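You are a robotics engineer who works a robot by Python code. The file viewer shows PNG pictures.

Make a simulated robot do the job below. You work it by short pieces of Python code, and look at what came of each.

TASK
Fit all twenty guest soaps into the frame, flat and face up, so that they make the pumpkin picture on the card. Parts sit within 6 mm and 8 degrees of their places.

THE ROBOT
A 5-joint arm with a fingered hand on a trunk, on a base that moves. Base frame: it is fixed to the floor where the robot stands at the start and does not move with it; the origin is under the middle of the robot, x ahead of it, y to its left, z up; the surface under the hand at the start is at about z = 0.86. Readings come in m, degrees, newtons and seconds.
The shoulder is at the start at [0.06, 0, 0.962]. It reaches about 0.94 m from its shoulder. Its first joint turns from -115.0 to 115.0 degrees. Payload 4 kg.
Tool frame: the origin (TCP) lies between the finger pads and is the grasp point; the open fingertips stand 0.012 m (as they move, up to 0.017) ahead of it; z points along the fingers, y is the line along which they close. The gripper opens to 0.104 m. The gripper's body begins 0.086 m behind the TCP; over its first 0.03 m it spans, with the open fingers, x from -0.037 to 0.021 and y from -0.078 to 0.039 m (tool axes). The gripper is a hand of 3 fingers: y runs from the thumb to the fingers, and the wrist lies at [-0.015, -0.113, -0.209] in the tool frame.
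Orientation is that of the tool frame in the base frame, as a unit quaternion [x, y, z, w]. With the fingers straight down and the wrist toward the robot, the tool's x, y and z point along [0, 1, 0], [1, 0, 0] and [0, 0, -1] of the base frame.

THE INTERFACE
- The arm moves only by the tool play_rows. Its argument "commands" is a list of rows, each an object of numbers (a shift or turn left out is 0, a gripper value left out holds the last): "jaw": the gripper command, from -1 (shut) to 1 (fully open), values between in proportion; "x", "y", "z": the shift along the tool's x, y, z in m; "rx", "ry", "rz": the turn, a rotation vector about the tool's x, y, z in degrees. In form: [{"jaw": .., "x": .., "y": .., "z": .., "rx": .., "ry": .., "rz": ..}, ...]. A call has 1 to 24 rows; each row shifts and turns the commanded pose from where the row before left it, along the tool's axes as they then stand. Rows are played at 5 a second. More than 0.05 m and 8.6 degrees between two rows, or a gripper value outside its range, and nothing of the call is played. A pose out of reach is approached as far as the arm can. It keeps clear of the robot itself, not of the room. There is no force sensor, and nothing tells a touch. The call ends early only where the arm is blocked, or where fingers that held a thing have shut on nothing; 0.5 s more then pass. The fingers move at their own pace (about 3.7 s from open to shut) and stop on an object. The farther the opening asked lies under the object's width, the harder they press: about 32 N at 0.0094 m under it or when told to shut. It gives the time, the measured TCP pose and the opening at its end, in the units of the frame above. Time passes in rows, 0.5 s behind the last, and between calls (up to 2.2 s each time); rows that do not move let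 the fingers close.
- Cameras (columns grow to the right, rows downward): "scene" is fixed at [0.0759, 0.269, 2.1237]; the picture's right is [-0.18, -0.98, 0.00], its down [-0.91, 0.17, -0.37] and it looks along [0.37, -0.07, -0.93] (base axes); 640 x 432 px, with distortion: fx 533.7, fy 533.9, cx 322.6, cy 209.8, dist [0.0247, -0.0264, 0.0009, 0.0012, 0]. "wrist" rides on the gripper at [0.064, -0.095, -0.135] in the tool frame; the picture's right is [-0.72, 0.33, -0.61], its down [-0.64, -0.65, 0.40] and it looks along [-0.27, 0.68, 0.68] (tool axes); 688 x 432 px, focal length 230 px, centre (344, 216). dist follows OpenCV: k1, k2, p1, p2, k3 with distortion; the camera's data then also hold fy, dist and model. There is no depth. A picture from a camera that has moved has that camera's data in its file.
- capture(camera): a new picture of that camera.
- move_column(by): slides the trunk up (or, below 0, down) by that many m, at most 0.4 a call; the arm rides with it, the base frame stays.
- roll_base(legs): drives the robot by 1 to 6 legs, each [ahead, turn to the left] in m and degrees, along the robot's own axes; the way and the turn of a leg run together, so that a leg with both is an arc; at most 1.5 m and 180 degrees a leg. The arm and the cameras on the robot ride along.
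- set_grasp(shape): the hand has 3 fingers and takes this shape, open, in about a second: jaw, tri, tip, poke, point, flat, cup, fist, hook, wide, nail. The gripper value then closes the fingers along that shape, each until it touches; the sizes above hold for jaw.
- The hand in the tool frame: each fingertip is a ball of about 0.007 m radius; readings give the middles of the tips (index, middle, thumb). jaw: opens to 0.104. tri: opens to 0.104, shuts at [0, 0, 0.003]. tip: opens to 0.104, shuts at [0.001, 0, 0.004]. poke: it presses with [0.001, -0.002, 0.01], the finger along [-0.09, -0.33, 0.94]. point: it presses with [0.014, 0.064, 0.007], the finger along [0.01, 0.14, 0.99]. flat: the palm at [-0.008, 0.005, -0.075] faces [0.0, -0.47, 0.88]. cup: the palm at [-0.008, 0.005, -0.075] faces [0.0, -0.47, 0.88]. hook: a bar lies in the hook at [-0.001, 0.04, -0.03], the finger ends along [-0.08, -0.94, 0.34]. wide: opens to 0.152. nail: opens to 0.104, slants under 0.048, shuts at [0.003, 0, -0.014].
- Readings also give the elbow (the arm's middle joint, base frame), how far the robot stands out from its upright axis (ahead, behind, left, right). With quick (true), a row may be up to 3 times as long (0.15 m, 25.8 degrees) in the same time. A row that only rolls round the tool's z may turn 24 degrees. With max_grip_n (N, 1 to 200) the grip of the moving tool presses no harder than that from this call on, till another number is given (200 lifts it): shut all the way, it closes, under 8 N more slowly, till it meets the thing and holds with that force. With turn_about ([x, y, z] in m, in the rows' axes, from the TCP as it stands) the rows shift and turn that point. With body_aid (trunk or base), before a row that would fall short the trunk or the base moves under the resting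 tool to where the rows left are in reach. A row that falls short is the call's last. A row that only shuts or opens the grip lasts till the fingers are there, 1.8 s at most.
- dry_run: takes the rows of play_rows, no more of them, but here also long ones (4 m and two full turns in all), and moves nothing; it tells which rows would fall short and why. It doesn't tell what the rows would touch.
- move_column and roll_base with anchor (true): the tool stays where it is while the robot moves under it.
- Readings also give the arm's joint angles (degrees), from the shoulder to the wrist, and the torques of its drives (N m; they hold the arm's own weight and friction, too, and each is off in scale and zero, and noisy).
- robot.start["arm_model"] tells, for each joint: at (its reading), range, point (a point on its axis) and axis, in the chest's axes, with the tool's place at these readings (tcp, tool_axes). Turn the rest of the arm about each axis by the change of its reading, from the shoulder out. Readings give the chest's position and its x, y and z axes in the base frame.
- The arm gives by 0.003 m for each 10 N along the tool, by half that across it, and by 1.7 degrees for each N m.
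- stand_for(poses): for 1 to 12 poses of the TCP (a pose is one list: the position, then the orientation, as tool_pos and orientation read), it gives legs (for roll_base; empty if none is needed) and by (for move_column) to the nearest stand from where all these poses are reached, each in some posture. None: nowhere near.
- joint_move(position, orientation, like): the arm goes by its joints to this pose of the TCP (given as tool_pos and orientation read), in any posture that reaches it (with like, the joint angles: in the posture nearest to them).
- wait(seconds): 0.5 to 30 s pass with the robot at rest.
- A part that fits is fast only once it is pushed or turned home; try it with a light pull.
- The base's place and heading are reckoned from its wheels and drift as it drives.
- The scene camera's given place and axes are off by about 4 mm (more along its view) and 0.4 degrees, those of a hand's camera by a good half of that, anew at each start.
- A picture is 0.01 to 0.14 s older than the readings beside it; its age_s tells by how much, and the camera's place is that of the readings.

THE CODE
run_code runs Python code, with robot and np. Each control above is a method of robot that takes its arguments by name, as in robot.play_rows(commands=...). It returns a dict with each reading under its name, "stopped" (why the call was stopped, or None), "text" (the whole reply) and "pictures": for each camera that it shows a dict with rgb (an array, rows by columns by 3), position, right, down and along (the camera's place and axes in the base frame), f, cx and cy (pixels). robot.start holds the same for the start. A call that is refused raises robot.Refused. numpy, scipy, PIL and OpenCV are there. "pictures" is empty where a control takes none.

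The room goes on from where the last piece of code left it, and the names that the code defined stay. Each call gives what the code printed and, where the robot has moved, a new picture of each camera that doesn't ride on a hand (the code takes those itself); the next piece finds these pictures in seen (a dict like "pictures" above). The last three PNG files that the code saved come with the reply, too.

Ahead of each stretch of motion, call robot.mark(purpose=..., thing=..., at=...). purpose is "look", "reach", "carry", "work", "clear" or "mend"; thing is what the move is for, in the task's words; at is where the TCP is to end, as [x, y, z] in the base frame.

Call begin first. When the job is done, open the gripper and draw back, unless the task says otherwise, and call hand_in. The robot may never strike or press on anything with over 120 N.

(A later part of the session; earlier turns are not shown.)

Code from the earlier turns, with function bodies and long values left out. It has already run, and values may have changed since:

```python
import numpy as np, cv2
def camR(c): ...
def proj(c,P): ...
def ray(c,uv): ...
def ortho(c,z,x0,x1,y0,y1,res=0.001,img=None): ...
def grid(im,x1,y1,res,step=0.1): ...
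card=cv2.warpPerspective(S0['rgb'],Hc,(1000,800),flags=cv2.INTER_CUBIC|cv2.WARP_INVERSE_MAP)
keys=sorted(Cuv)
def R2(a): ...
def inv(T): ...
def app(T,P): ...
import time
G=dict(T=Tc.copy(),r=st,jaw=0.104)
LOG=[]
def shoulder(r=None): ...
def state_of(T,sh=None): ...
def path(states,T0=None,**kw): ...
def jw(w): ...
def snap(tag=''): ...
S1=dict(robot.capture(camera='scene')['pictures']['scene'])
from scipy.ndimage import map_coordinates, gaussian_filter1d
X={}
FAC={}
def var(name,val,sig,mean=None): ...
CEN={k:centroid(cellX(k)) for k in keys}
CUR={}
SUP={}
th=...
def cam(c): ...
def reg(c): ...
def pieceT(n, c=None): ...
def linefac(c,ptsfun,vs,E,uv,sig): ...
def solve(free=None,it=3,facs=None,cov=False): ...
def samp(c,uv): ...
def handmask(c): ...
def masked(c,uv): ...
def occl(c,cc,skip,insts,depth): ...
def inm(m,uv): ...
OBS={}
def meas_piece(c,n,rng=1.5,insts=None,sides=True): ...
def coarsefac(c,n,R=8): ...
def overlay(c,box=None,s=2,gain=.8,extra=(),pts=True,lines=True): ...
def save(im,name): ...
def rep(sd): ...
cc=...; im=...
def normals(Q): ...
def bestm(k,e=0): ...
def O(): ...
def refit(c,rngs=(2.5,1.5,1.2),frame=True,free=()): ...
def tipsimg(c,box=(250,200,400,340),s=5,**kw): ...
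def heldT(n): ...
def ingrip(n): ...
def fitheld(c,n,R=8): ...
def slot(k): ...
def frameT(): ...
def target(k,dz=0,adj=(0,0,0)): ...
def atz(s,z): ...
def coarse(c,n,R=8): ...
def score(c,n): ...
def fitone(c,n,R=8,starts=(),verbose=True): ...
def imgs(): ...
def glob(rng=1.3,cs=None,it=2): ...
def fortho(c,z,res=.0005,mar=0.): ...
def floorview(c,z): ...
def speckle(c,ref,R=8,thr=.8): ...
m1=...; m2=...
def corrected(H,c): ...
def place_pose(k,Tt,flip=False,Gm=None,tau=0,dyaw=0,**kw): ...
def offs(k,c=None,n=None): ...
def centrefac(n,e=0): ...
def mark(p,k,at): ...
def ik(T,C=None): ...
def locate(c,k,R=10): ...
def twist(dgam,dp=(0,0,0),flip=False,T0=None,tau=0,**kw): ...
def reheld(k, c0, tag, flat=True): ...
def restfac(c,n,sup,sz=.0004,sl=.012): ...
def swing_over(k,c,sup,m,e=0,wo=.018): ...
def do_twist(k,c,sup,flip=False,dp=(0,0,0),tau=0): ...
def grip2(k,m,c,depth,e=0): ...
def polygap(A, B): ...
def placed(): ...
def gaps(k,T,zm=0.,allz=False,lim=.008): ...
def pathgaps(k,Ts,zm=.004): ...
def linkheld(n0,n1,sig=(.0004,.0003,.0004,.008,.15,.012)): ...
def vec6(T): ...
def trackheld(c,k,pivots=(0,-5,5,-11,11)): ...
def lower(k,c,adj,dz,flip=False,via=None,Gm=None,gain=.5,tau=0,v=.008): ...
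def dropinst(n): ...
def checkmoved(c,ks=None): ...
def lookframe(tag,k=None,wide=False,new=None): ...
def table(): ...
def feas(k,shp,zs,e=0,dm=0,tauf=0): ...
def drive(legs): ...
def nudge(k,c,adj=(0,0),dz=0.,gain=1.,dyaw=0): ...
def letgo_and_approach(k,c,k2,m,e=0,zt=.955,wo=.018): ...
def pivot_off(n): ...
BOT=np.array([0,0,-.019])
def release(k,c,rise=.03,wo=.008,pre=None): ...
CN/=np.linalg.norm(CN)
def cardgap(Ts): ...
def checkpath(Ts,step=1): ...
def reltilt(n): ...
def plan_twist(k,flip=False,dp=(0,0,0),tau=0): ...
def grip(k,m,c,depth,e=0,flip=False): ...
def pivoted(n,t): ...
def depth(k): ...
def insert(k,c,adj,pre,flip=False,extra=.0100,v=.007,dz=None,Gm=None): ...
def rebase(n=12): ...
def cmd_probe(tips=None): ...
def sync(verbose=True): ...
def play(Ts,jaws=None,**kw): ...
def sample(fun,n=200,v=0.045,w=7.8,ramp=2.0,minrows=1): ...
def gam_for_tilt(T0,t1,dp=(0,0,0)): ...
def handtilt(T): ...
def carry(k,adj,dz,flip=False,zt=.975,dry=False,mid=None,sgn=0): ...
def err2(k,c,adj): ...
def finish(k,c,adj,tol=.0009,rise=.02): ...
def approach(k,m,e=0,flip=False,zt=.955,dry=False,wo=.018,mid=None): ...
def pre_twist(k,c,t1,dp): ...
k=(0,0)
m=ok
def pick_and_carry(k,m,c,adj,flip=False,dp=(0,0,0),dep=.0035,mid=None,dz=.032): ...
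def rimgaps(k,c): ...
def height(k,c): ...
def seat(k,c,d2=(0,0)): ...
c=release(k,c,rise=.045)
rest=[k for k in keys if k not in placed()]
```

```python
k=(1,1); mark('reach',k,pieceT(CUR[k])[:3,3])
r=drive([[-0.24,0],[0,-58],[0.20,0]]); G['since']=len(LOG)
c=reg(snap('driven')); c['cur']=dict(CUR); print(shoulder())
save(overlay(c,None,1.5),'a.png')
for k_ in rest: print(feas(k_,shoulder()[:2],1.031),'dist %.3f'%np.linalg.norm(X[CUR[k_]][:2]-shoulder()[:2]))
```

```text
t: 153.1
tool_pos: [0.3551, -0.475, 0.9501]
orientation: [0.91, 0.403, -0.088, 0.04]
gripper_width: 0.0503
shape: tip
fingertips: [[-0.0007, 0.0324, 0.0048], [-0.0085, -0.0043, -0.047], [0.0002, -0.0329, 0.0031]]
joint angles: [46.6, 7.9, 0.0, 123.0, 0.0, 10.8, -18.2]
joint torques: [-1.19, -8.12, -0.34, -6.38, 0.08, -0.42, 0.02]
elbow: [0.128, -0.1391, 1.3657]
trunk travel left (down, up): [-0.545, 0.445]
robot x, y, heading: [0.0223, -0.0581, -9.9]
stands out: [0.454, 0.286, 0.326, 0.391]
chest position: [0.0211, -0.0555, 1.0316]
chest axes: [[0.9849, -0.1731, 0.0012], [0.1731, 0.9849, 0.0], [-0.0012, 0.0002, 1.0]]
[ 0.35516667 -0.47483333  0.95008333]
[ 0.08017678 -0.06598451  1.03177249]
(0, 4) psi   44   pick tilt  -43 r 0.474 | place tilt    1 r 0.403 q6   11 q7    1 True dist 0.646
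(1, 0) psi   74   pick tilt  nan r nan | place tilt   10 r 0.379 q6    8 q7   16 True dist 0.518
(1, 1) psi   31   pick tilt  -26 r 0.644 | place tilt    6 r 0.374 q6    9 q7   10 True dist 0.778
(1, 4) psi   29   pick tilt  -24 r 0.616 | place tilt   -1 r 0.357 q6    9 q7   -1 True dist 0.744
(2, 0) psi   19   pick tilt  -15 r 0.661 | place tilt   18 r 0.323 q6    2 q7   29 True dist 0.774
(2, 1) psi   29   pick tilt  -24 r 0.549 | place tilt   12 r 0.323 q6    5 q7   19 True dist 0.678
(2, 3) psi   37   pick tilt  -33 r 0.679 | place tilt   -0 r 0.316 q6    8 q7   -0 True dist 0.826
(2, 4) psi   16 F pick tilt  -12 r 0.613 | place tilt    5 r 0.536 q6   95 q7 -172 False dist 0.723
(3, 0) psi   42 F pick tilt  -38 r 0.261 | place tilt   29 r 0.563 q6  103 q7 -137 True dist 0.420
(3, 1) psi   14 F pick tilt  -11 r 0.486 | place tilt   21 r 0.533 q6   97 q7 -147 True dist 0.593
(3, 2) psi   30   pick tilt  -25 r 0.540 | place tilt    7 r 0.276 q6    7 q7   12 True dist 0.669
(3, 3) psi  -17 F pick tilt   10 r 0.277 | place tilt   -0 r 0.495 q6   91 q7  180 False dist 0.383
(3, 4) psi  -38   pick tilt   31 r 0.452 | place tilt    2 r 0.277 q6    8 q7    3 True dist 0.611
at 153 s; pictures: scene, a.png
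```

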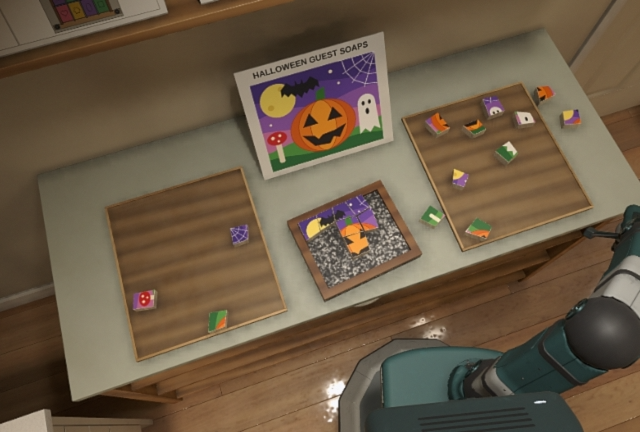

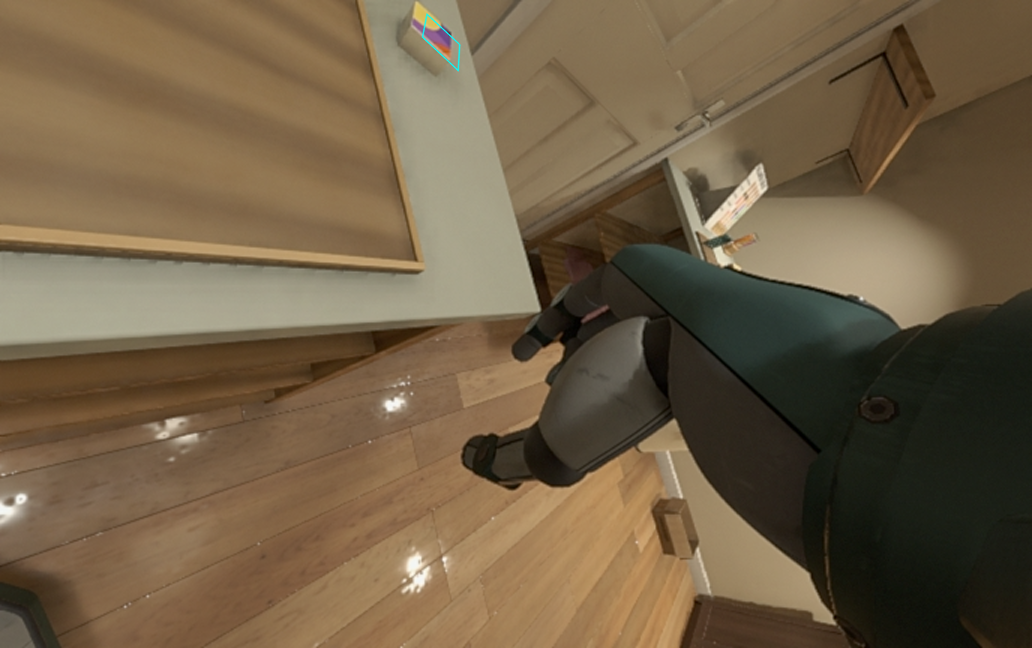

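```python
z=coarsefac(c,CUR[1,1],18); print(z[1:]); solve([('b',2)],3,[z[0]]); locate(c,None); print(X['b',2])
# sharper card texture from the hand camera's pictures
cs1=cam(S1); d=ray(cs1,cc); o_=np.array([0.68311,0.30904,0.86354]); CP=cs1['position']+d*(((o_-cs1['position'])@CN)/(d@CN))[:,None]
acc=np.zeros((800,1000,3)); wt=np.zeros((800,1000)); src=np.float32([[0,0],[1000,0],[1000,800],[0,800]]); cg=cv2.cvtColor(card,cv2.COLOR_RGB2GRAY).astype(np.float32)
for c_ in [c_ for c_ in imgs() if 'dist' not in c_ and c_['i'] in (10,11,13,21,23,32,33,34,28,35,37,48,57,60)]:
    ca=cam(c_); Mx=np.array([[ca['f'],0,ca['cx']],[0,ca['f'],ca['cy']],[0,0,1]])@camR(ca)@np.c_[(CP[1]-CP[0])/1000,(CP[3]-CP[0])/800,CP[0]-ca['position']]
    fl_=cv2.INTER_CUBIC|cv2.WARP_INVERSE_MAP; hm=handmask(c_).copy(); cv2.rectangle(hm,(270,170),(430,330),1,-1); hm=1-cv2.dilate(hm,np.ones((9,9),np.uint8))
    im=cv2.warpPerspective(c_['rgb'],Mx,(1000,800),flags=fl_); mk=cv2.warpPerspective(hm,Mx,(1000,800),flags=cv2.INTER_NEAREST|cv2.WARP_INVERSE_MAP)
    if mk.mean()<.25: continue
    try: rho,Hh=cv2.findTransformECC(cg,cv2.GaussianBlur(cv2.cvtColor(im,cv2.COLOR_RGB2GRAY).astype(np.float32),(0,0),3),np.eye(3,dtype=np.float32),cv2.MOTION_HOMOGRAPHY,(3,40,1e-5),mk,5)
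    except cv2.error: continue
    Mx=Mx@Hh; im=cv2.warpPerspective(c_['rgb'],Mx,(1000,800),flags=fl_).astype(float); mk=cv2.warpPerspective(hm,Mx,(1000,800),flags=cv2.INTER_NEAREST|cv2.WARP_INVERSE_MAP)
    print(c_['i'],round(rho,3),end='; ')
    if rho<.96: continue
    yy,xx=np.mgrid[:800,:1000]; w_=np.abs(np.linalg.det(Mx)/(Mx[2,0]*xx+Mx[2,1]*yy+Mx[2,2])**3)**2*np.clip(cv2.distanceTransform(mk,cv2.DIST_L2,3)/30,0,1)
    im*=card[mk>0].mean()/im[mk>0].mean(); acc+=im*w_[...,None]; wt+=w_
card2=((acc+card*1e-7)/(wt+1e-7)[...,None]).astype(np.float32)
g=cv2.GaussianBlur(card2,(0,0),1.5); gx=cv2.Sobel(g,cv2.CV_32F,1,0,ksize=3)/8; gy=cv2.Sobel(g,cv2.CV_32F,0,1,ksize=3)/8
a_,b_,c2_=(gx*gx).sum(2),(gx*gy).sum(2),(gy*gy).sum(2); th=.5*np.arctan2(2*b_,a_-c2_); mag=np.sqrt((a_+c2_+np.hypot(a_-c2_,2*b_))/2)
yy,xx=np.mgrid[:800,:1000]; m1=map_coordinates(mag,[yy+np.sin(th),xx+np.cos(th)],order=1); m2=map_coordinates(mag,[yy-np.sin(th),xx-np.cos(th)],order=1)
sel=(mag>m1)&(mag>=m2)&(mag>4.0); off_=.5*(m2-m1)[sel]/(m1+m2-2*mag)[sel]
TE_n=np.c_[np.cos(th[sel]),np.sin(th[sel])]; TE_p=np.c_[xx[sel],yy[sel]]+off_[:,None]*TE_n; TE_d=gx[sel]*TE_n[:,:1]+gy[sel]*TE_n[:,1:]; TE_d/=np.linalg.norm(TE_d,axis=1)[:,None]
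_,iu=np.unique(np.int32(TE_p//8),axis=0,return_index=True); TE_n,TE_p,TE_d=TE_n[iu],TE_p[iu],TE_d[iu]
TXP=np.c_[400-TE_p[:,1],500-TE_p[:,0]]/200*.044; TXN=-TE_n[:,::-1]
TXK={}
for k_ in keys:
    Q=X['sh',k_].reshape(4,2)+CEN[k_]; nn=normals(Q); TXK[k_]=np.where(((TXP@nn.T-(Q*nn).sum(1))<-.002).all(1))[0]
print({k_:len(v) for k_,v in TXK.items()})
im=np.uint8(np.clip(card2,0,255))
for k_ in keys:
    for p in TE_p[TXK[k_]]: cv2.circle(im,tuple(np.int32(p+.5)),1,(0,255,255),-1)
save(im,'a.png')
```

```text
(array([-6., -8.]), np.float64(0.14889543383060963))
img 61 noise mm/mrad [ 0.  0.  0. -0.  0.  0.] tool-cmd mm [-0.1 -0.2  0.3]
    
[-0.00066515 -0.00032081  0.00184422]
Traceback (most recent call last):
  File "code63", line 4, in <module>
    cs1=cam(S1); d=ray(cs1,cc); o_=np.array([0.68311,0.30904,0.86354]); CP=cs1['position']+d*(((o_-cs1['position'])@CN)/(d@CN))[:,None]
                   ~~~^^^^^^^^
  File "code2", line 16, in ray
    uv=np.asarray(uv,float); xd=(uv[...,0]-c['cx'])/c['f']; yd=(uv[...,1]-c['cy'])/c.get('fy',c['f'])
TypeError: float() argument must be a string or a real number, not 'dict'
at 153 s; pictures: none, as the robot has not moved
```

```python
CARDUV=(np.array([[198,490],[1193,212],[1270,905],[387,1177]])+.5)/8-.5+[225,25]
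def build_card():
    cs1=cam(S1); d=ray(cs1,CARDUV); o_=np.array([0.68311,0.30904,0.86354]); CP=cs1['position']+d*(((o_-cs1['position'])@CN)/(d@CN))[:,None]
    acc=np.zeros((800,1000,3)); wt=np.zeros((800,1000)); cg=cv2.cvtColor(card,cv2.COLOR_RGB2GRAY).astype(np.float32)
    for c_ in [LOG[i] for i in (10,11,13,21,23,32,33,34,28,35,37,48,57,60)]:
        ca=cam(c_); Mx=np.array([[ca['f'],0,ca['cx']],[0,ca['f'],ca['cy']],[0,0,1]])@camR(ca)@np.c_[(CP[1]-CP[0])/1000,(CP[3]-CP[0])/800,CP[0]-ca['position']]
        fl_=cv2.INTER_CUBIC|cv2.WARP_INVERSE_MAP; hm=handmask(c_).copy(); cv2.rectangle(hm,(270,170),(430,330),1,-1); hm=1-cv2.dilate(hm,np.ones((9,9),np.uint8))
        im=cv2.warpPerspective(c_['rgb'],Mx,(1000,800),flags=fl_); mk=cv2.warpPerspective(hm,Mx,(1000,800),flags=cv2.INTER_NEAREST|cv2.WARP_INVERSE_MAP)
        if mk.mean()<.25: continue
        try: rho,Hh=cv2.findTransformECC(cg,cv2.GaussianBlur(cv2.cvtColor(im,cv2.COLOR_RGB2GRAY).astype(np.float32),(0,0),3),np.eye(3,dtype=np.float32),cv2.MOTION_HOMOGRAPHY,(3,40,1e-5),mk,5)
        except cv2.error: continue
        Mx=Mx@Hh; im=cv2.warpPerspective(c_['rgb'],Mx,(1000,800),flags=fl_).astype(float); mk=cv2.warpPerspective(hm,Mx,(1000,800),flags=cv2.INTER_NEAREST|cv2.WARP_INVERSE_MAP)
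        print(c_['i'],round(rho,3),end='; ')
        if rho<.96: continue
        yy,xx=np.mgrid[:800,:1000]; w_=np.abs(np.linalg.det(Mx)/(Mx[2,0]*xx+Mx[2,1]*yy+Mx[2,2])**3)**2*np.clip(cv2.distanceTransform(mk,cv2.DIST_L2,3)/30,0,1)
        im*=card[mk>0].mean()/im[mk>0].mean(); acc+=im*w_[...,None]; wt+=w_
    card2=((acc+card*1e-7)/(wt+1e-7)[...,None]).astype(np.float32)
    g=cv2.GaussianBlur(card2,(0,0),1.5); gx=cv2.Sobel(g,cv2.CV_32F,1,0,ksize=3)/8; gy=cv2.Sobel(g,cv2.CV_32F,0,1,ksize=3)/8
    a_,b_,c2_=(gx*gx).sum(2),(gx*gy).sum(2),(gy*gy).sum(2); th=.5*np.arctan2(2*b_,a_-c2_); mag=np.sqrt((a_+c2_+np.hypot(a_-c2_,2*b_))/2)
    yy,xx=np.mgrid[:800,:1000]; m1=map_coordinates(mag,[yy+np.sin(th),xx+np.cos(th)],order=1); m2=map_coordinates(mag,[yy-np.sin(th),xx-np.cos(th)],order=1)
    sel=(mag>m1)&(mag>=m2)&(mag>4.0); off_=.5*(m2-m1)[sel]/(m1+m2-2*mag)[sel]
    n=np.c_[np.cos(th[sel]),np.sin(th[sel])]; p=np.c_[xx[sel],yy[sel]]+off_[:,None]*n; d=gx[sel]*n[:,:1]+gy[sel]*n[:,1:]; d/=np.linalg.norm(d,axis=1)[:,None]
    _,iu=np.unique(np.int32(p//10),axis=0,return_index=True); return card2,n[iu],p[iu],d[iu]
card2,TE_n,TE_p,TE_d=build_card()
TXP=np.c_[400-TE_p[:,1],500-TE_p[:,0]]/200*.044; TXN=-TE_n[:,::-1]; TXK={}
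for k_ in keys:
    Q=X['sh',k_].reshape(4,2)+CEN[k_]; nn=normals(Q); TXK[k_]=np.where(((TXP@nn.T-(Q*nn).sum(1))<-.002).all(1))[0]
print({k_:len(v) for k_,v in TXK.items()})
im=np.uint8(np.clip(card2,0,255))
for k_ in keys:
    for p in TE_p[TXK[k_]]: cv2.circle(im,tuple(np.int32(p+.5)),1,(0,255,255),-1)
save(im,'a.png')
```

```text
10 0.993; 11 0.992; 13 0.993; 21 0.993; 23 0.995; 32 0.994; 33 0.993; 34 0.995; 28 0.997; 35 0.994; 37 0.995; 48 0.995; 57 0.997; 60 0.996; {(0, 0): 37, (0, 1): 58, (0, 2): 54, (0, 3): 82, (0, 4): 169, (1, 0): 38, (1, 1): 61, (1, 2): 107, (1, 3): 58, (1, 4): 106, (2, 0): 104, (2, 1): 109, (2, 2): 71, (2, 3): 70, (2, 4): 39, (3, 0): 45, (3, 1): 52, (3, 2): 77, (3, 3): 80, (3, 4): 52}
at 153 s; pictures: a.png
```

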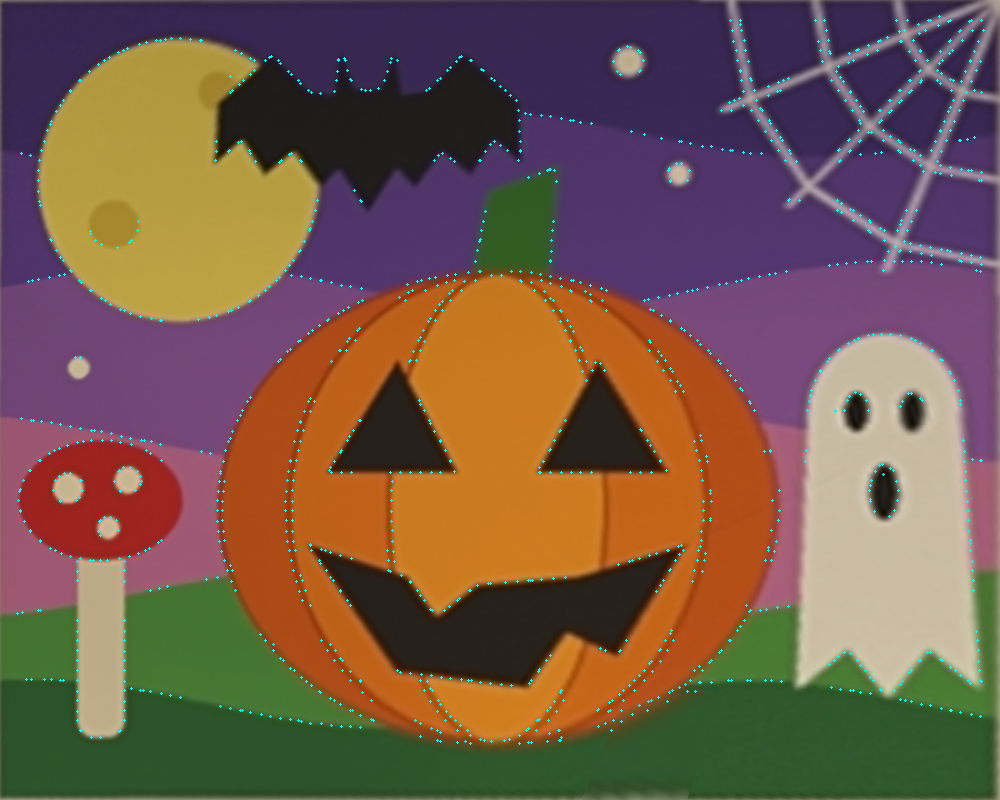

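```python
def _tx(p): return cv2.remap(card2,np.float32(p[:,0])[None],np.float32(p[:,1])[None],cv2.INTER_LINEAR,borderMode=cv2.BORDER_REPLICATE)[0]
wide_=((_tx(TE_p+6*TE_n)-_tx(TE_p-6*TE_n))*TE_d).sum(1); near_=((_tx(TE_p+3*TE_n)-_tx(TE_p-3*TE_n))*TE_d).sum(1)
orange=lambda v:(v[:,0]>130)&(v[:,2]<60)&(v[:,1]<140)&(v[:,1]>55)
good=((wide_>20)|(near_>70))&~(orange(_tx(TE_p+7*TE_n))&orange(_tx(TE_p-7*TE_n)))
for k_ in keys: TXK[k_]=TXK[k_][good[TXK[k_]]]; var(('tx',k_),np.zeros(4),[.0007,.0007,.02,.01])
cardf=cv2.GaussianBlur(card2,(0,0),1.5)
def txpts(k,p):
    t=X['tx',k]; q=(p-CEN[k])@R2(t[3]).T*(1+t[2])+t[:2]; return np.c_[q,np.zeros(len(q))]
_meas_outline=meas_piece
def meas_piece(c,n,rng=1.5,insts=None,sides=True):
    N=_meas_outline(c,n,rng,insts,sides)
    if not N or 'dist' in c: return N
    k=n[1]; ii=TXK[k]; ca=cam(c); T=pieceT(n,c); p=TXP[ii]; tg=TXN[ii][:,::-1]*[1,-1]*.001
    uv=proj(ca,app(T,txpts(k,p))); ut=proj(ca,app(T,txpts(k,p+tg)))-uv; un=proj(ca,app(T,txpts(k,p+.001*TXN[ii])))-uv
    nn=ut[:,::-1]*[1,-1]; nn/=np.linalg.norm(nn,axis=1)[:,None]; sc=(nn*un).sum(1); nn*=np.sign(sc)[:,None]
    occ=occl(c,ca,n,list(c['cur'].values()),lambda Q:Q[:4,2].mean()>T[2,3]+.006)
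    ok=(np.abs(sc)>.45)&~(masked(c,uv+2*nn)|masked(c,uv-2*nn)|inm(occ,uv))
    if ok.sum()<4: return N
    uv,nn,p,tg,d=uv[ok],nn[ok],p[ok],tg[ok],TE_d[ii][ok]; s=np.arange(-rng-2,rng+2.01,.1)
    g=gaussian_filter1d(samp(c,uv[:,None]+s[None,:,None]*nn[:,None]),5,axis=1,order=1)*10; m=(g*d[:,None]).sum(2)
    pk=(m>np.roll(m,1,1))&(m>=np.roll(m,-1,1))&(np.abs(s)<=rng)&(m>.85*np.linalg.norm(g,axis=2))
    sc=np.where(pk,m*np.exp(-.5*(s/rng)**2),0); i=sc.argmax(1); ok=sc.max(1)>np.maximum(4,.1*near_[ii][ok])
    if ok.sum()<3: return N
    U=(uv+s[i][:,None]*nn)[ok]; PP=np.r_[p[ok]-3*tg[ok],p[ok]+3*tg[ok]]; M=ok.sum(); E=np.c_[np.arange(M),np.arange(M)+M]
    f2=linefac(c,lambda:app(pieceT(n,c),txpts(k,PP)),[],E,U,.55)[1]; vs,f1,_=FAC[c['i'],n]
    FAC[c['i'],n]=(vs+[('tx',k)],lambda:np.r_[f1(),f2()],True); OBS[c['i'],n]=(None,np.r_[OBS[c['i'],n][1],U]); return N+M
def locate(c,k,R=10):
    cf=[z[0] for z in (coarsefac(c,n,R) for n in c['cur'].values() if n[0]=='p') if z and z[2]<.25]; fr=[('n',c['i']),('b',c['stand'])]
    solve(fr,2,cf); solve(fr,3,[(f[0],f[1],True) for f in cf])
    for kk,n in c['cur'].items():
        if n[0]=='p' and meas_piece(c,n,2.5) and SUP[n]!='zfl' and (kk==k or sum(1 for key in FAC if key[1]==n)<3): fitone(c,n,6,verbose=kk==k)
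    solve(fr+[n for n in c['cur'].values() if (c['i'],n) in FAC],3); refit(c,(2,1.5,1.2))
t0=time.time(); locate(c,None,18); print(X['b',2])
for c_ in imgs()[:-1]:
    for n in c_['cur'].values(): meas_piece(c_,n,2)
solve([('tx',k_) for k_ in keys],2); sd=glob(); rep(sd); print(time.time()-t0)
for k_ in keys: print(k_,(X['tx',k_]*[1e3,1e3,100,57]).round(1),end='; ')
print(); table()
```

```text
img 61 noise mm/mrad [-0.   0.  -0.1 -0.6  0.2  0.1] tool-cmd mm [-0.1 -0.3  0.4]
    11:85/0.37
[-0.003561   -0.00496453 -0.00587417]
he [-2.87 -1.13 -2.13  1.8   0.45  3.06] +- [0.17 0.16 0.2  0.44 0.46 0.36]
in [ 0.23 -0.24 -1.04] +- [0.09 0.1  0.09]
sc [-1.04 -1.23 -1.14 -0.58  1.66  1.3 ] +- [1.37 1.82 0.66 1.37 1.01 0.56]
ztab [858.71] +- [0.22]
ztray [866.75] +- [0.22]
zfl [880.72] +- [0.21]
h [24.34] +- [0.02]
hr [10.63] +- [0.02]
ch [0.53] +- [0.01]
F [478.35 117.06 258.57] +- [0.22 0.2  0.53]
Fd [176.96 221.5   19.81] +- [0.11 0.13 0.02]
ins [1.45] +- [0.04]
sb [0.18] +- [0.08]
15.474148511886597
(0, 0) [ 0.1 -0.  -0.9 -0.3]; (0, 1) [-0.5 -0.4 -1.3 -0.1]; (0, 2) [-0.5 -0.  -1.2 -0.2]; (0, 3) [-0.7 -0.1 -1.3 -0.2]; (0, 4) [-0.8  0.3 -1.3 -0.3]; (1, 0) [ 0.8  0.6 -0.5  0.1]; (1, 1) [-0.4 -0.1 -0.7 -0.2]; (1, 2) [-0.4 -0.5 -1.4  0.3]; (1, 3) [-0.3 -0.4  0.2  0.2]; (1, 4) [-0.9  0.4 -0.5 -0.2]; (2, 0) [-0.1 -0.6 -0.4 -0.2]; (2, 1) [-0.5 -0.2 -0.2  0.1]; (2, 2) [-0.3 -0.6 -0.8  0. ]; (2, 3) [-0.2 -0.   0.1 -0. ]; (2, 4) [0. 0. 0. 0.]; (3, 0) [-0.3 -0.6 -2.   0. ]; (3, 1) [-0.1 -0.6  1.2  0.2]; (3, 2) [-0.2  0.5 -1.2  0.2]; (3, 3) [0. 0. 0. 0.]; (3, 4) [-0.  -0.6  0.8  0. ]; 
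 -0.8  -0.1  -0.4 |   0.9  -0.2   1.6 |   1.1  -2.7  -0.2 |   1.0   0.1  -0.9 |                  
                  |                   |   1.0   0.3  -1.2 |  -1.1  -1.6  -0.1 |                  
                  |                   |  -0.1  -0.8   1.4 |                   |                  
                  |                   |                   |                   |
at 153 s; pictures: none, as the robot has not moved
```

```python
k=(1,1); m=bestm(k); c=approach(k,m,zt=.95); print(X['b',2])
save(overlay(c,(0,0,480,432),2),'a.png')
```

```text
tilt -26.4 w 0.0417 rows 11 card 0.354 [ 24.8  53.9  57.9  23.9 -39.6]
t 155.7 pos [0.714, -0.5181, 0.9113] w 0.0587 q [ 24.8  54.   57.5  24.3 -39.3] err mm [1.5 0.3 0.5] deg [0.06 0.26 0.18] 
sync [ 0.3 -0.1  0.5] [ 0.01 -0.03 -0.01]
('p', (1, 1), 0) n 141 med 0.39 score 127 moved [0.3 0.2 0.6]
img 62 noise mm/mrad [ 0.4  1.  -0.2 -0.5  2.9  0.4] tool-cmd mm [ 1.9  0.2 -0.1]
    11:141/0.38 23:117/0.42 24:153/0.74
[-0.00342264 -0.00593025 -0.00553803]
at 156 s; pictures: scene, a.png
```

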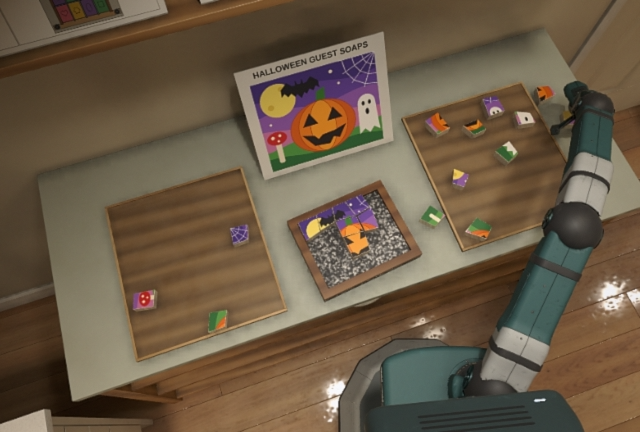

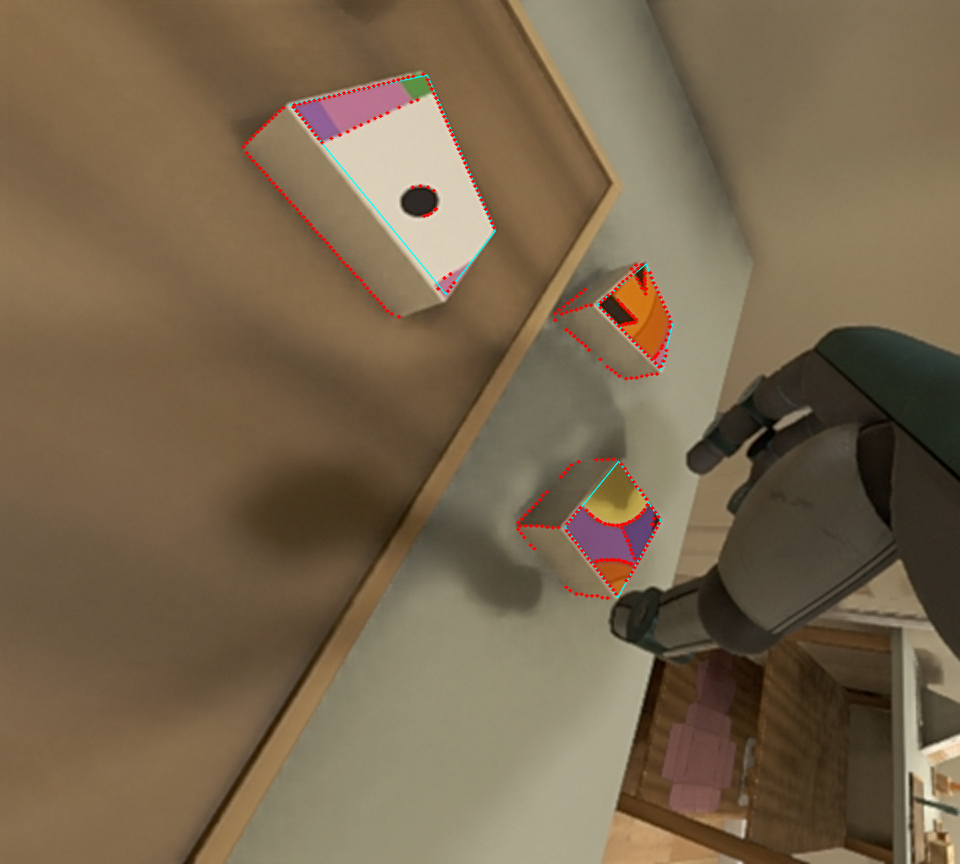

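```python
sd=glob(cs=LOG[-2:]); print(X['b',2])
c=pick_and_carry(k,m,c,(-.003,.003),dep=.003); print(X['b',2]); table()
```

```text
[-0.00166691 -0.00456587 -0.00747315]
t 158.1 pos [0.7107, -0.5175, 0.8833] w 0.04 q [ 24.7  55.   60.4  19.9 -40.7] err mm [-1.   0.8 -0.4] deg [ 0.11 -0.02 -0.17] 
sync [-0.5 -0.1 -0.2] [-0.    0.01  0.01]
w 0.0417 [[0.0005, 0.025, 0.0033], [-0.0085, -0.0033, -0.0507], [-0.0002, -0.0278, 0.0029]]
img 63 noise mm/mrad [ 0.  -0.2 -0.2 -0.1 -0.2  0.1] tool-cmd mm [0.2 1.  0.5]
    23:125/0.38 24:190/0.45
('g', (1, 1), 1) n 119 med 0.18 score 114 moved [-0.9  0.5  0.2 -0.1 -0.2 -0.2]
pinch in soap frame mm [ 0.2  0.4 -2.9] yaw of closing line 4.6 side tilt -27.2 tau 0.3
place tilt 5.4 to 13.9 swivel -52.2 [-36.9   9.5 128.3   4.8   9. ] (0, True)
t 161.2 pos [0.7104, -0.5203, 0.8851] w 0.0394 q [27.9 57.1 55.4 28.2 22.4] err mm [0.5 0.5 1.5] deg [-0.23  0.07 -0.12] 
sync [0.2 0.1 0.5] [-0.   -0.01 -0.01]
[0.13, -16.56, -0.31, -7.87, 0.07, -0.38, -0.09]
img 64 noise mm/mrad [-0.7 -0.7 -0.2 -2.2  0.2  0.9] tool-cmd mm [-0.3 -0.5  0.6]
    23:135/0.26 24:180/0.34
('g', (1, 1), 2) n 85 med 0.17 score 82 moved [-0.4  0.7  0.4  1.4  0.6  0.6]
pinch in soap frame mm [ 0.6 -0.4 -3.3] yaw of closing line 3.9 side tilt 12.6 tau -0.2
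soap at [ 0.7057 -0.5293  0.8842] up dir -60.0 lean 1.4
pinch in soap frame mm [ 0.3 -0.3 -2.8] yaw of closing line 4.2 side tilt 13.3 tau -0.0
tilt 6.7 lean 0.2
0 21 8.4 {} card 0.153
t 165.8 pos [0.4886, 0.1765, 0.9405] w 0.0391 q [-38.1   6.3 127.5   8.7  11. ] err mm [-1.  -1.4  2.3] deg [-0.01  0.06  0.1 ] 
held n 85 score 82 slip [-0.1 -0.3 -0.1 -0.2  6.3 -0.5]
pinch in soap frame mm [ 0.5 -0.2 -2.9] yaw of closing line 3.7 side tilt 7.0 tau 0.2
speckle [23, 0] img 65 noise mm/mrad [ 0.6  0.5  0.2 -2.4 -1.2  1.1] tool-cmd mm [-0.1 -0.4  2.1]
    00:86/0.53 01:17/0.36 03:24/0.46 04:256/0.35 11:85/0.18 12:23/0.47 13:97/0.31 22:151/0.36 F:160/0.21
off (1, 1): up -3.4 left 2.4 z 34.2 mm yaw 0.3 lean(up,left) -0.4 0.3 {(0, 0): 3.8, (0, 1): 4.8, (0, 2): 7.2, (1, 2): 3.2, (2, 2): 3.9}
[-0.45, -7.67, -0.38, -6.51, 0.09, -0.36, 0.01]
[-0.00165306 -0.00452965 -0.00752882]
 -0.7  -0.2  -0.4 |   0.5   0.1   1.0 |   1.1  -2.7  -0.2 |   1.0   0.1  -0.9 |                  
                  |                   |   0.9   0.4  -1.1 |  -1.1  -1.6  -0.1 |                  
                  |                   |   0.0  -0.8   1.4 |                   |                  
                  |                   |                   |                   |
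at 166 s; pictures: scene, a.png
```

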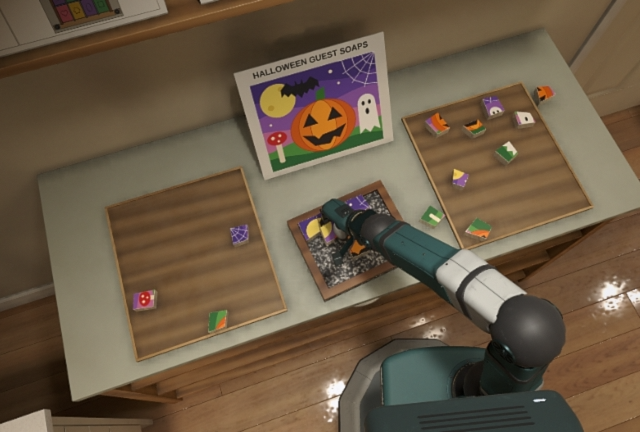

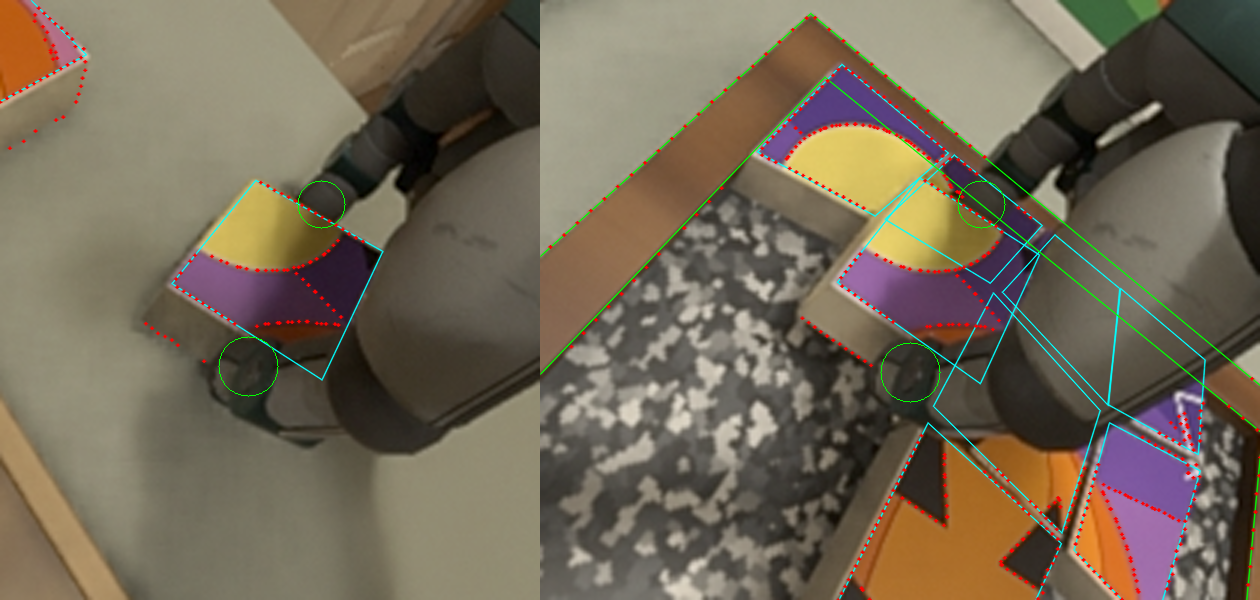

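```python
adj=(.002,-.0008); c=insert(k,c,adj,(-.003,.003),extra=.0098); im0=tipsimg(c,(220,160,420,350),3)
c=finish(k,c,adj,tol=.0011)
save(np.hstack([im0,tipsimg(c,(220,160,420,350),3)]),'a.png')
```

```text
t 167.3 pos [0.4958, 0.1762, 0.9193] w 0.0388 q [-37.7   9.7 127.5   5.4  11.1] err mm [0.3 0.4 0.5] deg [0.11 0.04 0.12] 
[0.73, -8.49, -0.36, -7.03, 0.04, -0.67, -0.04]
held n 92 score 87 slip [-0.1 -0.5  0.2 -0.1  0.4 -0.1]
pinch in soap frame mm [ 1.  -0.1 -2.7] yaw of closing line 3.6 side tilt 6.6 tau 0.4
moved (0, 0) [2.2 0.5 0.5] score 22->80
moved (0, 1) [ 0.8  0.3 -1.2] score 23->33
speckle [23, 0] img 66 noise mm/mrad [ 0.7  1.1  0.9 -0.9 -0.1  0.7] tool-cmd mm [ 0.5  1.3 -0.3]
    00:91/0.39 01:39/0.18 03:48/0.34 04:275/0.35 11:92/0.19 12:27/0.75 13:111/0.29 22:157/0.53 F:147/0.20
off (1, 1): up 2.5 left 0.4 z 12.4 mm yaw 0.0 lean(up,left) -0.3 -0.2 {(0, 0): 0.8, (0, 1): 0.5, (0, 2): 4.9, (1, 2): 1.5, (2, 2): 4.8}
t 169.7 pos [0.4951, 0.1729, 0.9377] w 0.0467 q [-37.5   7.2 126.8   8.6  10.9] err mm [-0.3 -1.6 -1.2] deg [ 0.13  0.06 -0.01] 
('p', (1, 1), 5) n 83 med 0.36 score 71 moved [-0.4 -0.1 -0.5]
moved (0, 2) [-0.2  1.9 -0.3] score 0->10
moved (1, 2) [ 0.2 -1.1  0.3] score 15->36
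speckle [20, 0] img 67 noise mm/mrad [ 1.9  1.   0.2 -2.8 -0.1  1.5] tool-cmd mm [ 0.6  0.7 -0.7]
    00:89/0.36 01:87/0.23 02:10/0.04 03:28/0.36 04:263/0.36 11:82/0.30 12:40/0.24 13:97/0.23 22:156/0.41 F:155/0.20
  1.6  -0.3   0.1 |   1.4   0.1  -0.5 |   1.4  -0.8  -0.3 |   1.0   0.1  -0.9 |                  
                  |   1.6  -0.8  -0.4 |   0.9  -0.7  -0.8 |  -1.1  -1.6  -0.2 |                  
                  |                   |   0.2  -0.8   1.5 |                   |                  
                  |                   |                   |                   |
at 170 s; pictures: scene, a.png
```

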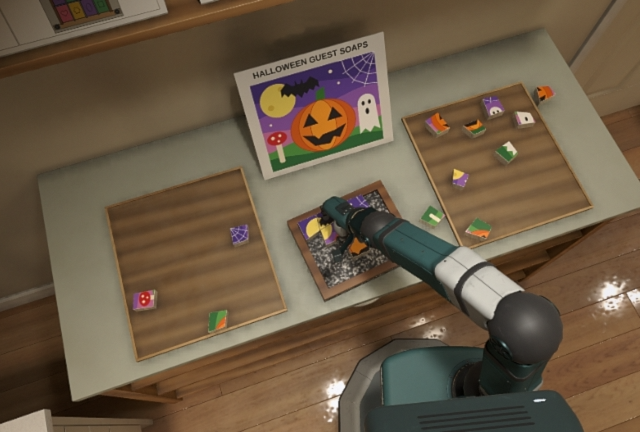

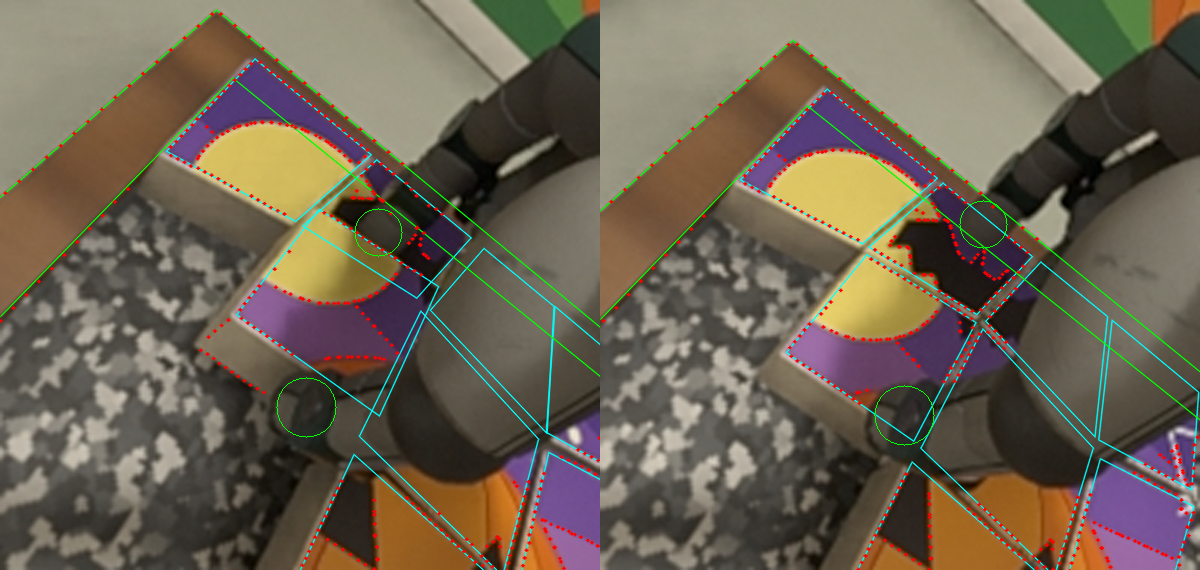

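```python
k=(0,4); m=bestm(k)-3; c=approach(k,m); assert score(c,CUR[k])>40
c=pick_and_carry(k,m,c,(0,-.003),dep=.003); table()
```

```text
tilt -37.6 w 0.0399 rows 13 card 0.131 [-57.3  29.9 103.   -3.6 -52. ]
t 172.6 pos [0.5337, 0.3998, 0.9172] w 0.0562 q [-57.3  30.1 102.8  -3.8 -52.3] err mm [-0.3  1.6 -1.2] deg [ 0.05 -0.11 -0.07] 
sync [ 0.  -0.1 -0.4] [-0.   -0.01  0.  ]
('p', (0, 4), 0) n 89 med 3.35 score 52 moved [0.1 0.9 1.6]
img 68 noise mm/mrad [ 1.4  3.6 -0.6  0.6 -1.2 -0.8] tool-cmd mm [-1.3  4.5 -1.5]
    04:73/1.15 20:46/0.74
Traceback (most recent call last):
  File "code69", line 2, in <module>
    k=(0,4); m=bestm(k)-3; c=approach(k,m); assert score(c,CUR[k])>40
                                                   ^^^^^^^^^^^^^^^^^^
AssertionError
at 173 s; pictures: scene
```

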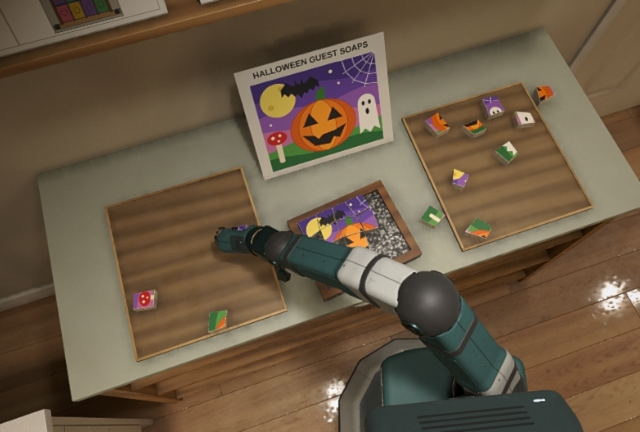

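```python
im0=overlay(c,(150,100,450,400),2)
X['n',c['i']][:]=0
for n in c['cur'].values(): FAC.pop((c['i'],n),None); OBS.pop((c['i'],n),None)
solve([CUR[k],CUR[2,0],('b',2)],3)
save(np.hstack([im0,overlay(c,(150,100,450,400),2)]),'a.png')
```

```text
at 173 s; pictures: a.png
```

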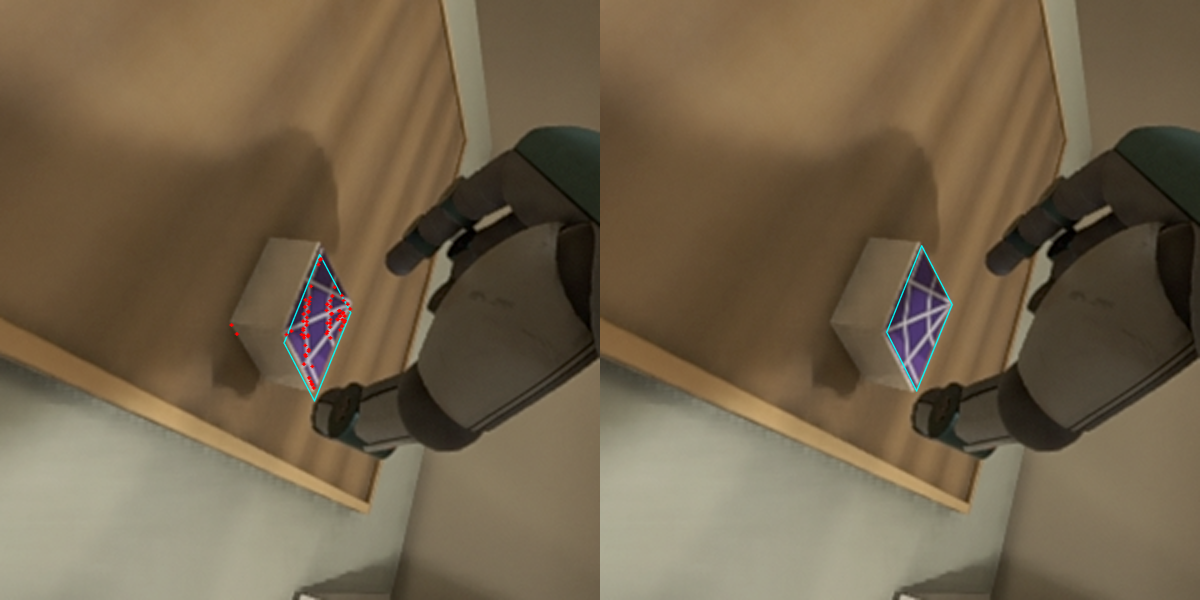

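```python
def locate(c,k,R=8):
    nv=('n',c['i']); ns=[n for n in c['cur'].values() if n[0]=='p']; best=None
    cf=[z[0] for z in (coarsefac(c,n,R) for n in ns) if z and z[2]<.3]
    for trial in (0,1):
        X[nv][:]=0
        if trial:
            if not cf: break
            solve([nv],2,cf)
        for rng in (3,2,1.5,1.2):
            fs=[FAC[c['i'],n] for n in ns if meas_piece(c,n,rng)]; solve([nv],2,fs)
        s=sum(score(c,n) for n in ns)
        if best is None or s>best[0]+2: best=(s,X[nv].copy())
    X[nv]=best[1]; refit(c,(2,1.5,1.2))
    if k is not None:
        solve([nv,CUR[k],('sh',k),('tx',k)],2); print('score',round(score(c,CUR[k])),'of',len(FAC[c['i'],CUR[k]][1]()) if (c['i'],CUR[k]) in FAC else 0)
def seen_ok(c,k): return score(c,CUR[k])>45 and score(c,CUR[k])>.7*len(FAC[c['i'],CUR[k]][1]())
locate(c,k); assert seen_ok(c,k)
c=pick_and_carry(k,m,c,(0,-.003),dep=.003); table()
```

```text
img 68 noise mm/mrad [-0.9  0.4  0.5  2.4 -0.8  1.4] tool-cmd mm [ 0.9  1.2 -1. ]
    04:281/0.36 20:65/0.65
score 256 of 281
t 175.0 pos [0.5346, 0.3991, 0.8918] w 0.0373 q [-57.4  32.9 103.5  -7.1 -52.1] err mm [0.6 0.9 0.4] deg [-0.1  -0.01 -0.15] 
w 0.0399 [[-0.0002, 0.0251, 0.0039], [-0.0084, -0.0031, -0.0512], [-0.0005, -0.0268, 0.0034]]
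img 69 noise mm/mrad [ 0.2 -0.3  1.6  2.1 -1.3 -0.3] tool-cmd mm [ 0.5  0.6 -1.7]
    20:57/0.40
('g', (0, 4), 1) n 213 med 0.25 score 188 moved [ 0.5 -1.1 -0.7 -0.4  0.  -0.4]
pinch in soap frame mm [ 0.1  0.5 -3.9] yaw of closing line -6.8 side tilt -37.2 tau 0.1
place tilt 2.0 to 10.5 swivel -56.6 [-21.   13.2 123.2   6.6   3.3] (0, True)
t 178.2 pos [0.5383, 0.3969, 0.8927] w 0.0371 q [-53.2  35.2  93.3  13.3  17. ] err mm [ 1.3 -0.2  0.6] deg [ 0.03 -0.13 -0.03] 
[-0.49, -12.95, -0.36, -6.79, 0.07, -0.28, -0.08]
img 70 noise mm/mrad [-0.3  0.8  0.2 -1.   2.2  1. ] tool-cmd mm [ 1.5 -0.1 -0. ]
    20:110/0.47 F:12/0.04
('g', (0, 4), 2) n 213 med 0.22 score 198 moved [-0.5  0.   0.1  3.6  0.3  0.4]
pinch in soap frame mm [ 0.7  0.2 -4. ] yaw of closing line -7.2 side tilt 6.9 tau -0.6
soap at [0.5393 0.3886 0.8923] up dir 36.4 lean 3.7
pinch in soap frame mm [ 0.6  0.3 -3.8] yaw of closing line -7.2 side tilt 7.0 tau -0.6
more swivel 3.4
tilt 2.7 lean 0.6
3 13 8.4 {} card 0.123
t 181.9 pos [0.5679, 0.053, 0.9374] w 0.0371 q [-21.7  10.7 121.9  10.2   4.4] err mm [-0.6 -0.7  0.2] deg [-0.1  -0.07 -0.2 ] 
held n 219 score 205 slip [ 0.  -0.1 -0.   0.3  1.6  0.2]
pinch in soap frame mm [ 0.7  0.2 -3.8] yaw of closing line -7.1 side tilt 5.4 tau -0.9
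moved (0, 0) [-0.6  0.3  0.2] score 81->118
speckle [5, 8] img 71 noise mm/mrad [ 0.9  0.2  0.8  0.6 -0.8  2.8] tool-cmd mm [ 0.2  0.  -0.3]
    00:155/0.58 01:156/0.50 02:142/0.28 03:158/0.30 04:219/0.19 10:112/0.25 11:176/0.41 12:172/0.33 13:131/0.38 21:8/0.56 22:158/0.44 30:32/0.22 32:14/0.42 34:34/0.76 F:99/0.19
off (0, 4): up -0.2 left -3.6 z 31.7 mm yaw -0.1 lean(up,left) 1.2 2.6 {(0, 3): 5.2, (1, 3): 4.3, 'U': 1.7, 'R': -2.2}
[0.16, -8.63, -0.37, -6.34, 0.05, -0.45, -0.06]
  1.1   0.2   0.3 |   1.4   0.1  -0.5 |   1.3  -0.6  -0.1 |   1.0   0.1  -1.0 |                  
                  |   1.7  -0.8  -0.3 |   0.7  -0.7  -0.8 |  -1.1  -1.6  -0.2 |                  
                  |                   |   0.2  -0.8   1.4 |                   |                  
                  |                   |                   |                   |
at 182 s; pictures: scene, a.png
```

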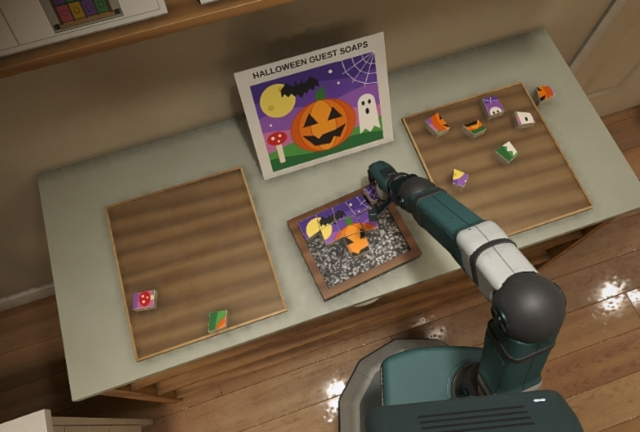

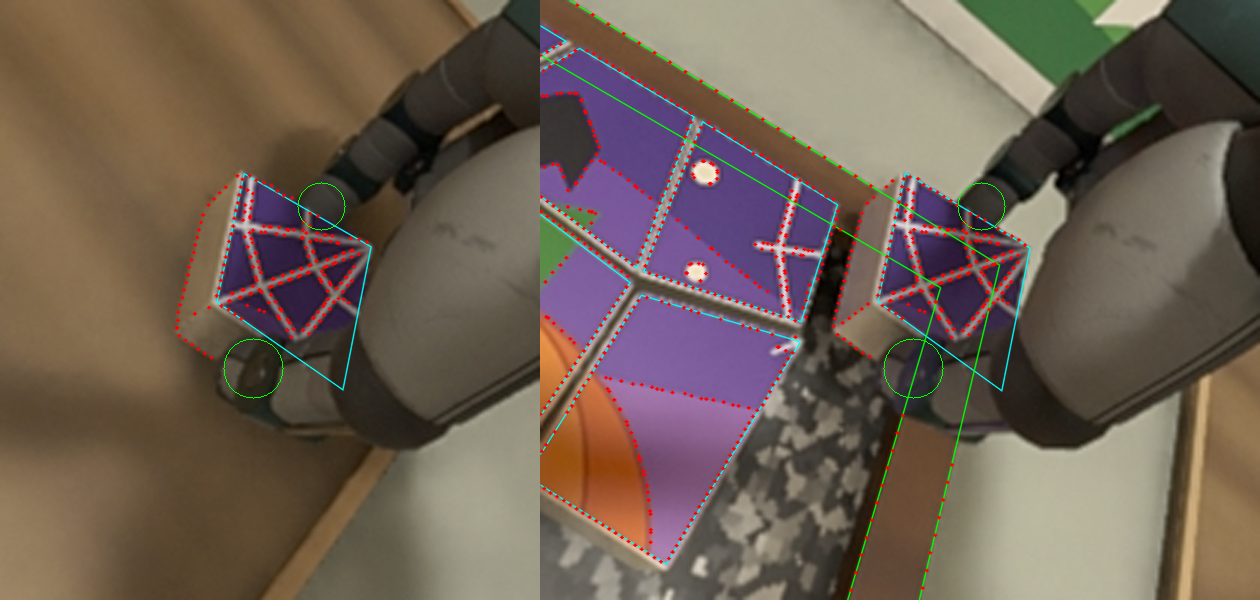

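```python
c=insert(k,c,(-.0004,.0006),(0,-.0025),dz=.0145)
if min(rimgaps(k,c).values())>.8:
    c=seat(k,c,(.001,0)); 
    if height(k,c)<.004: c=release(k,c,rise=.03)
save(tipsimg(c,(200,170,440,370),3),'a.png')
```

```text
t 183.2 pos [0.567, 0.0575, 0.9199] w 0.0376 q [-22.2  12.6 122.8   7.4   4.8] err mm [-0.3 -0.2  0.3] deg [-0.12 -0.17 -0.25] 
[-0.21, -9.24, -0.32, -6.2, 0.06, -0.33, -0.01]
held n 197 score 182 slip [-0.4 -0.1 -0.3 -0.1 -1.4 -1.5]
pinch in soap frame mm [ 0.8  0.6 -4.1] yaw of closing line -8.5 side tilt 6.9 tau -0.6
speckle [4, 7] img 72 noise mm/mrad [ 0.2  0.9 -0.4  1.2 -0.6  1.8] tool-cmd mm [0.6 0.2 0.2]
    00:157/0.54 01:164/0.59 02:145/0.21 03:143/0.43 04:198/0.20 10:110/0.24 11:165/0.36 12:181/0.26 13:139/0.31 22:156/0.39 30:25/0.18 34:9/0.93 F:97/0.18
off (0, 4): up -0.0 left -0.0 z 15.2 mm yaw 1.5 lean(up,left) 1.1 3.8 {(0, 3): 1.1, (1, 3): 2.3, 'U': 1.3, 'R': 0.8}
at 183 s; pictures: scene, a.png
```

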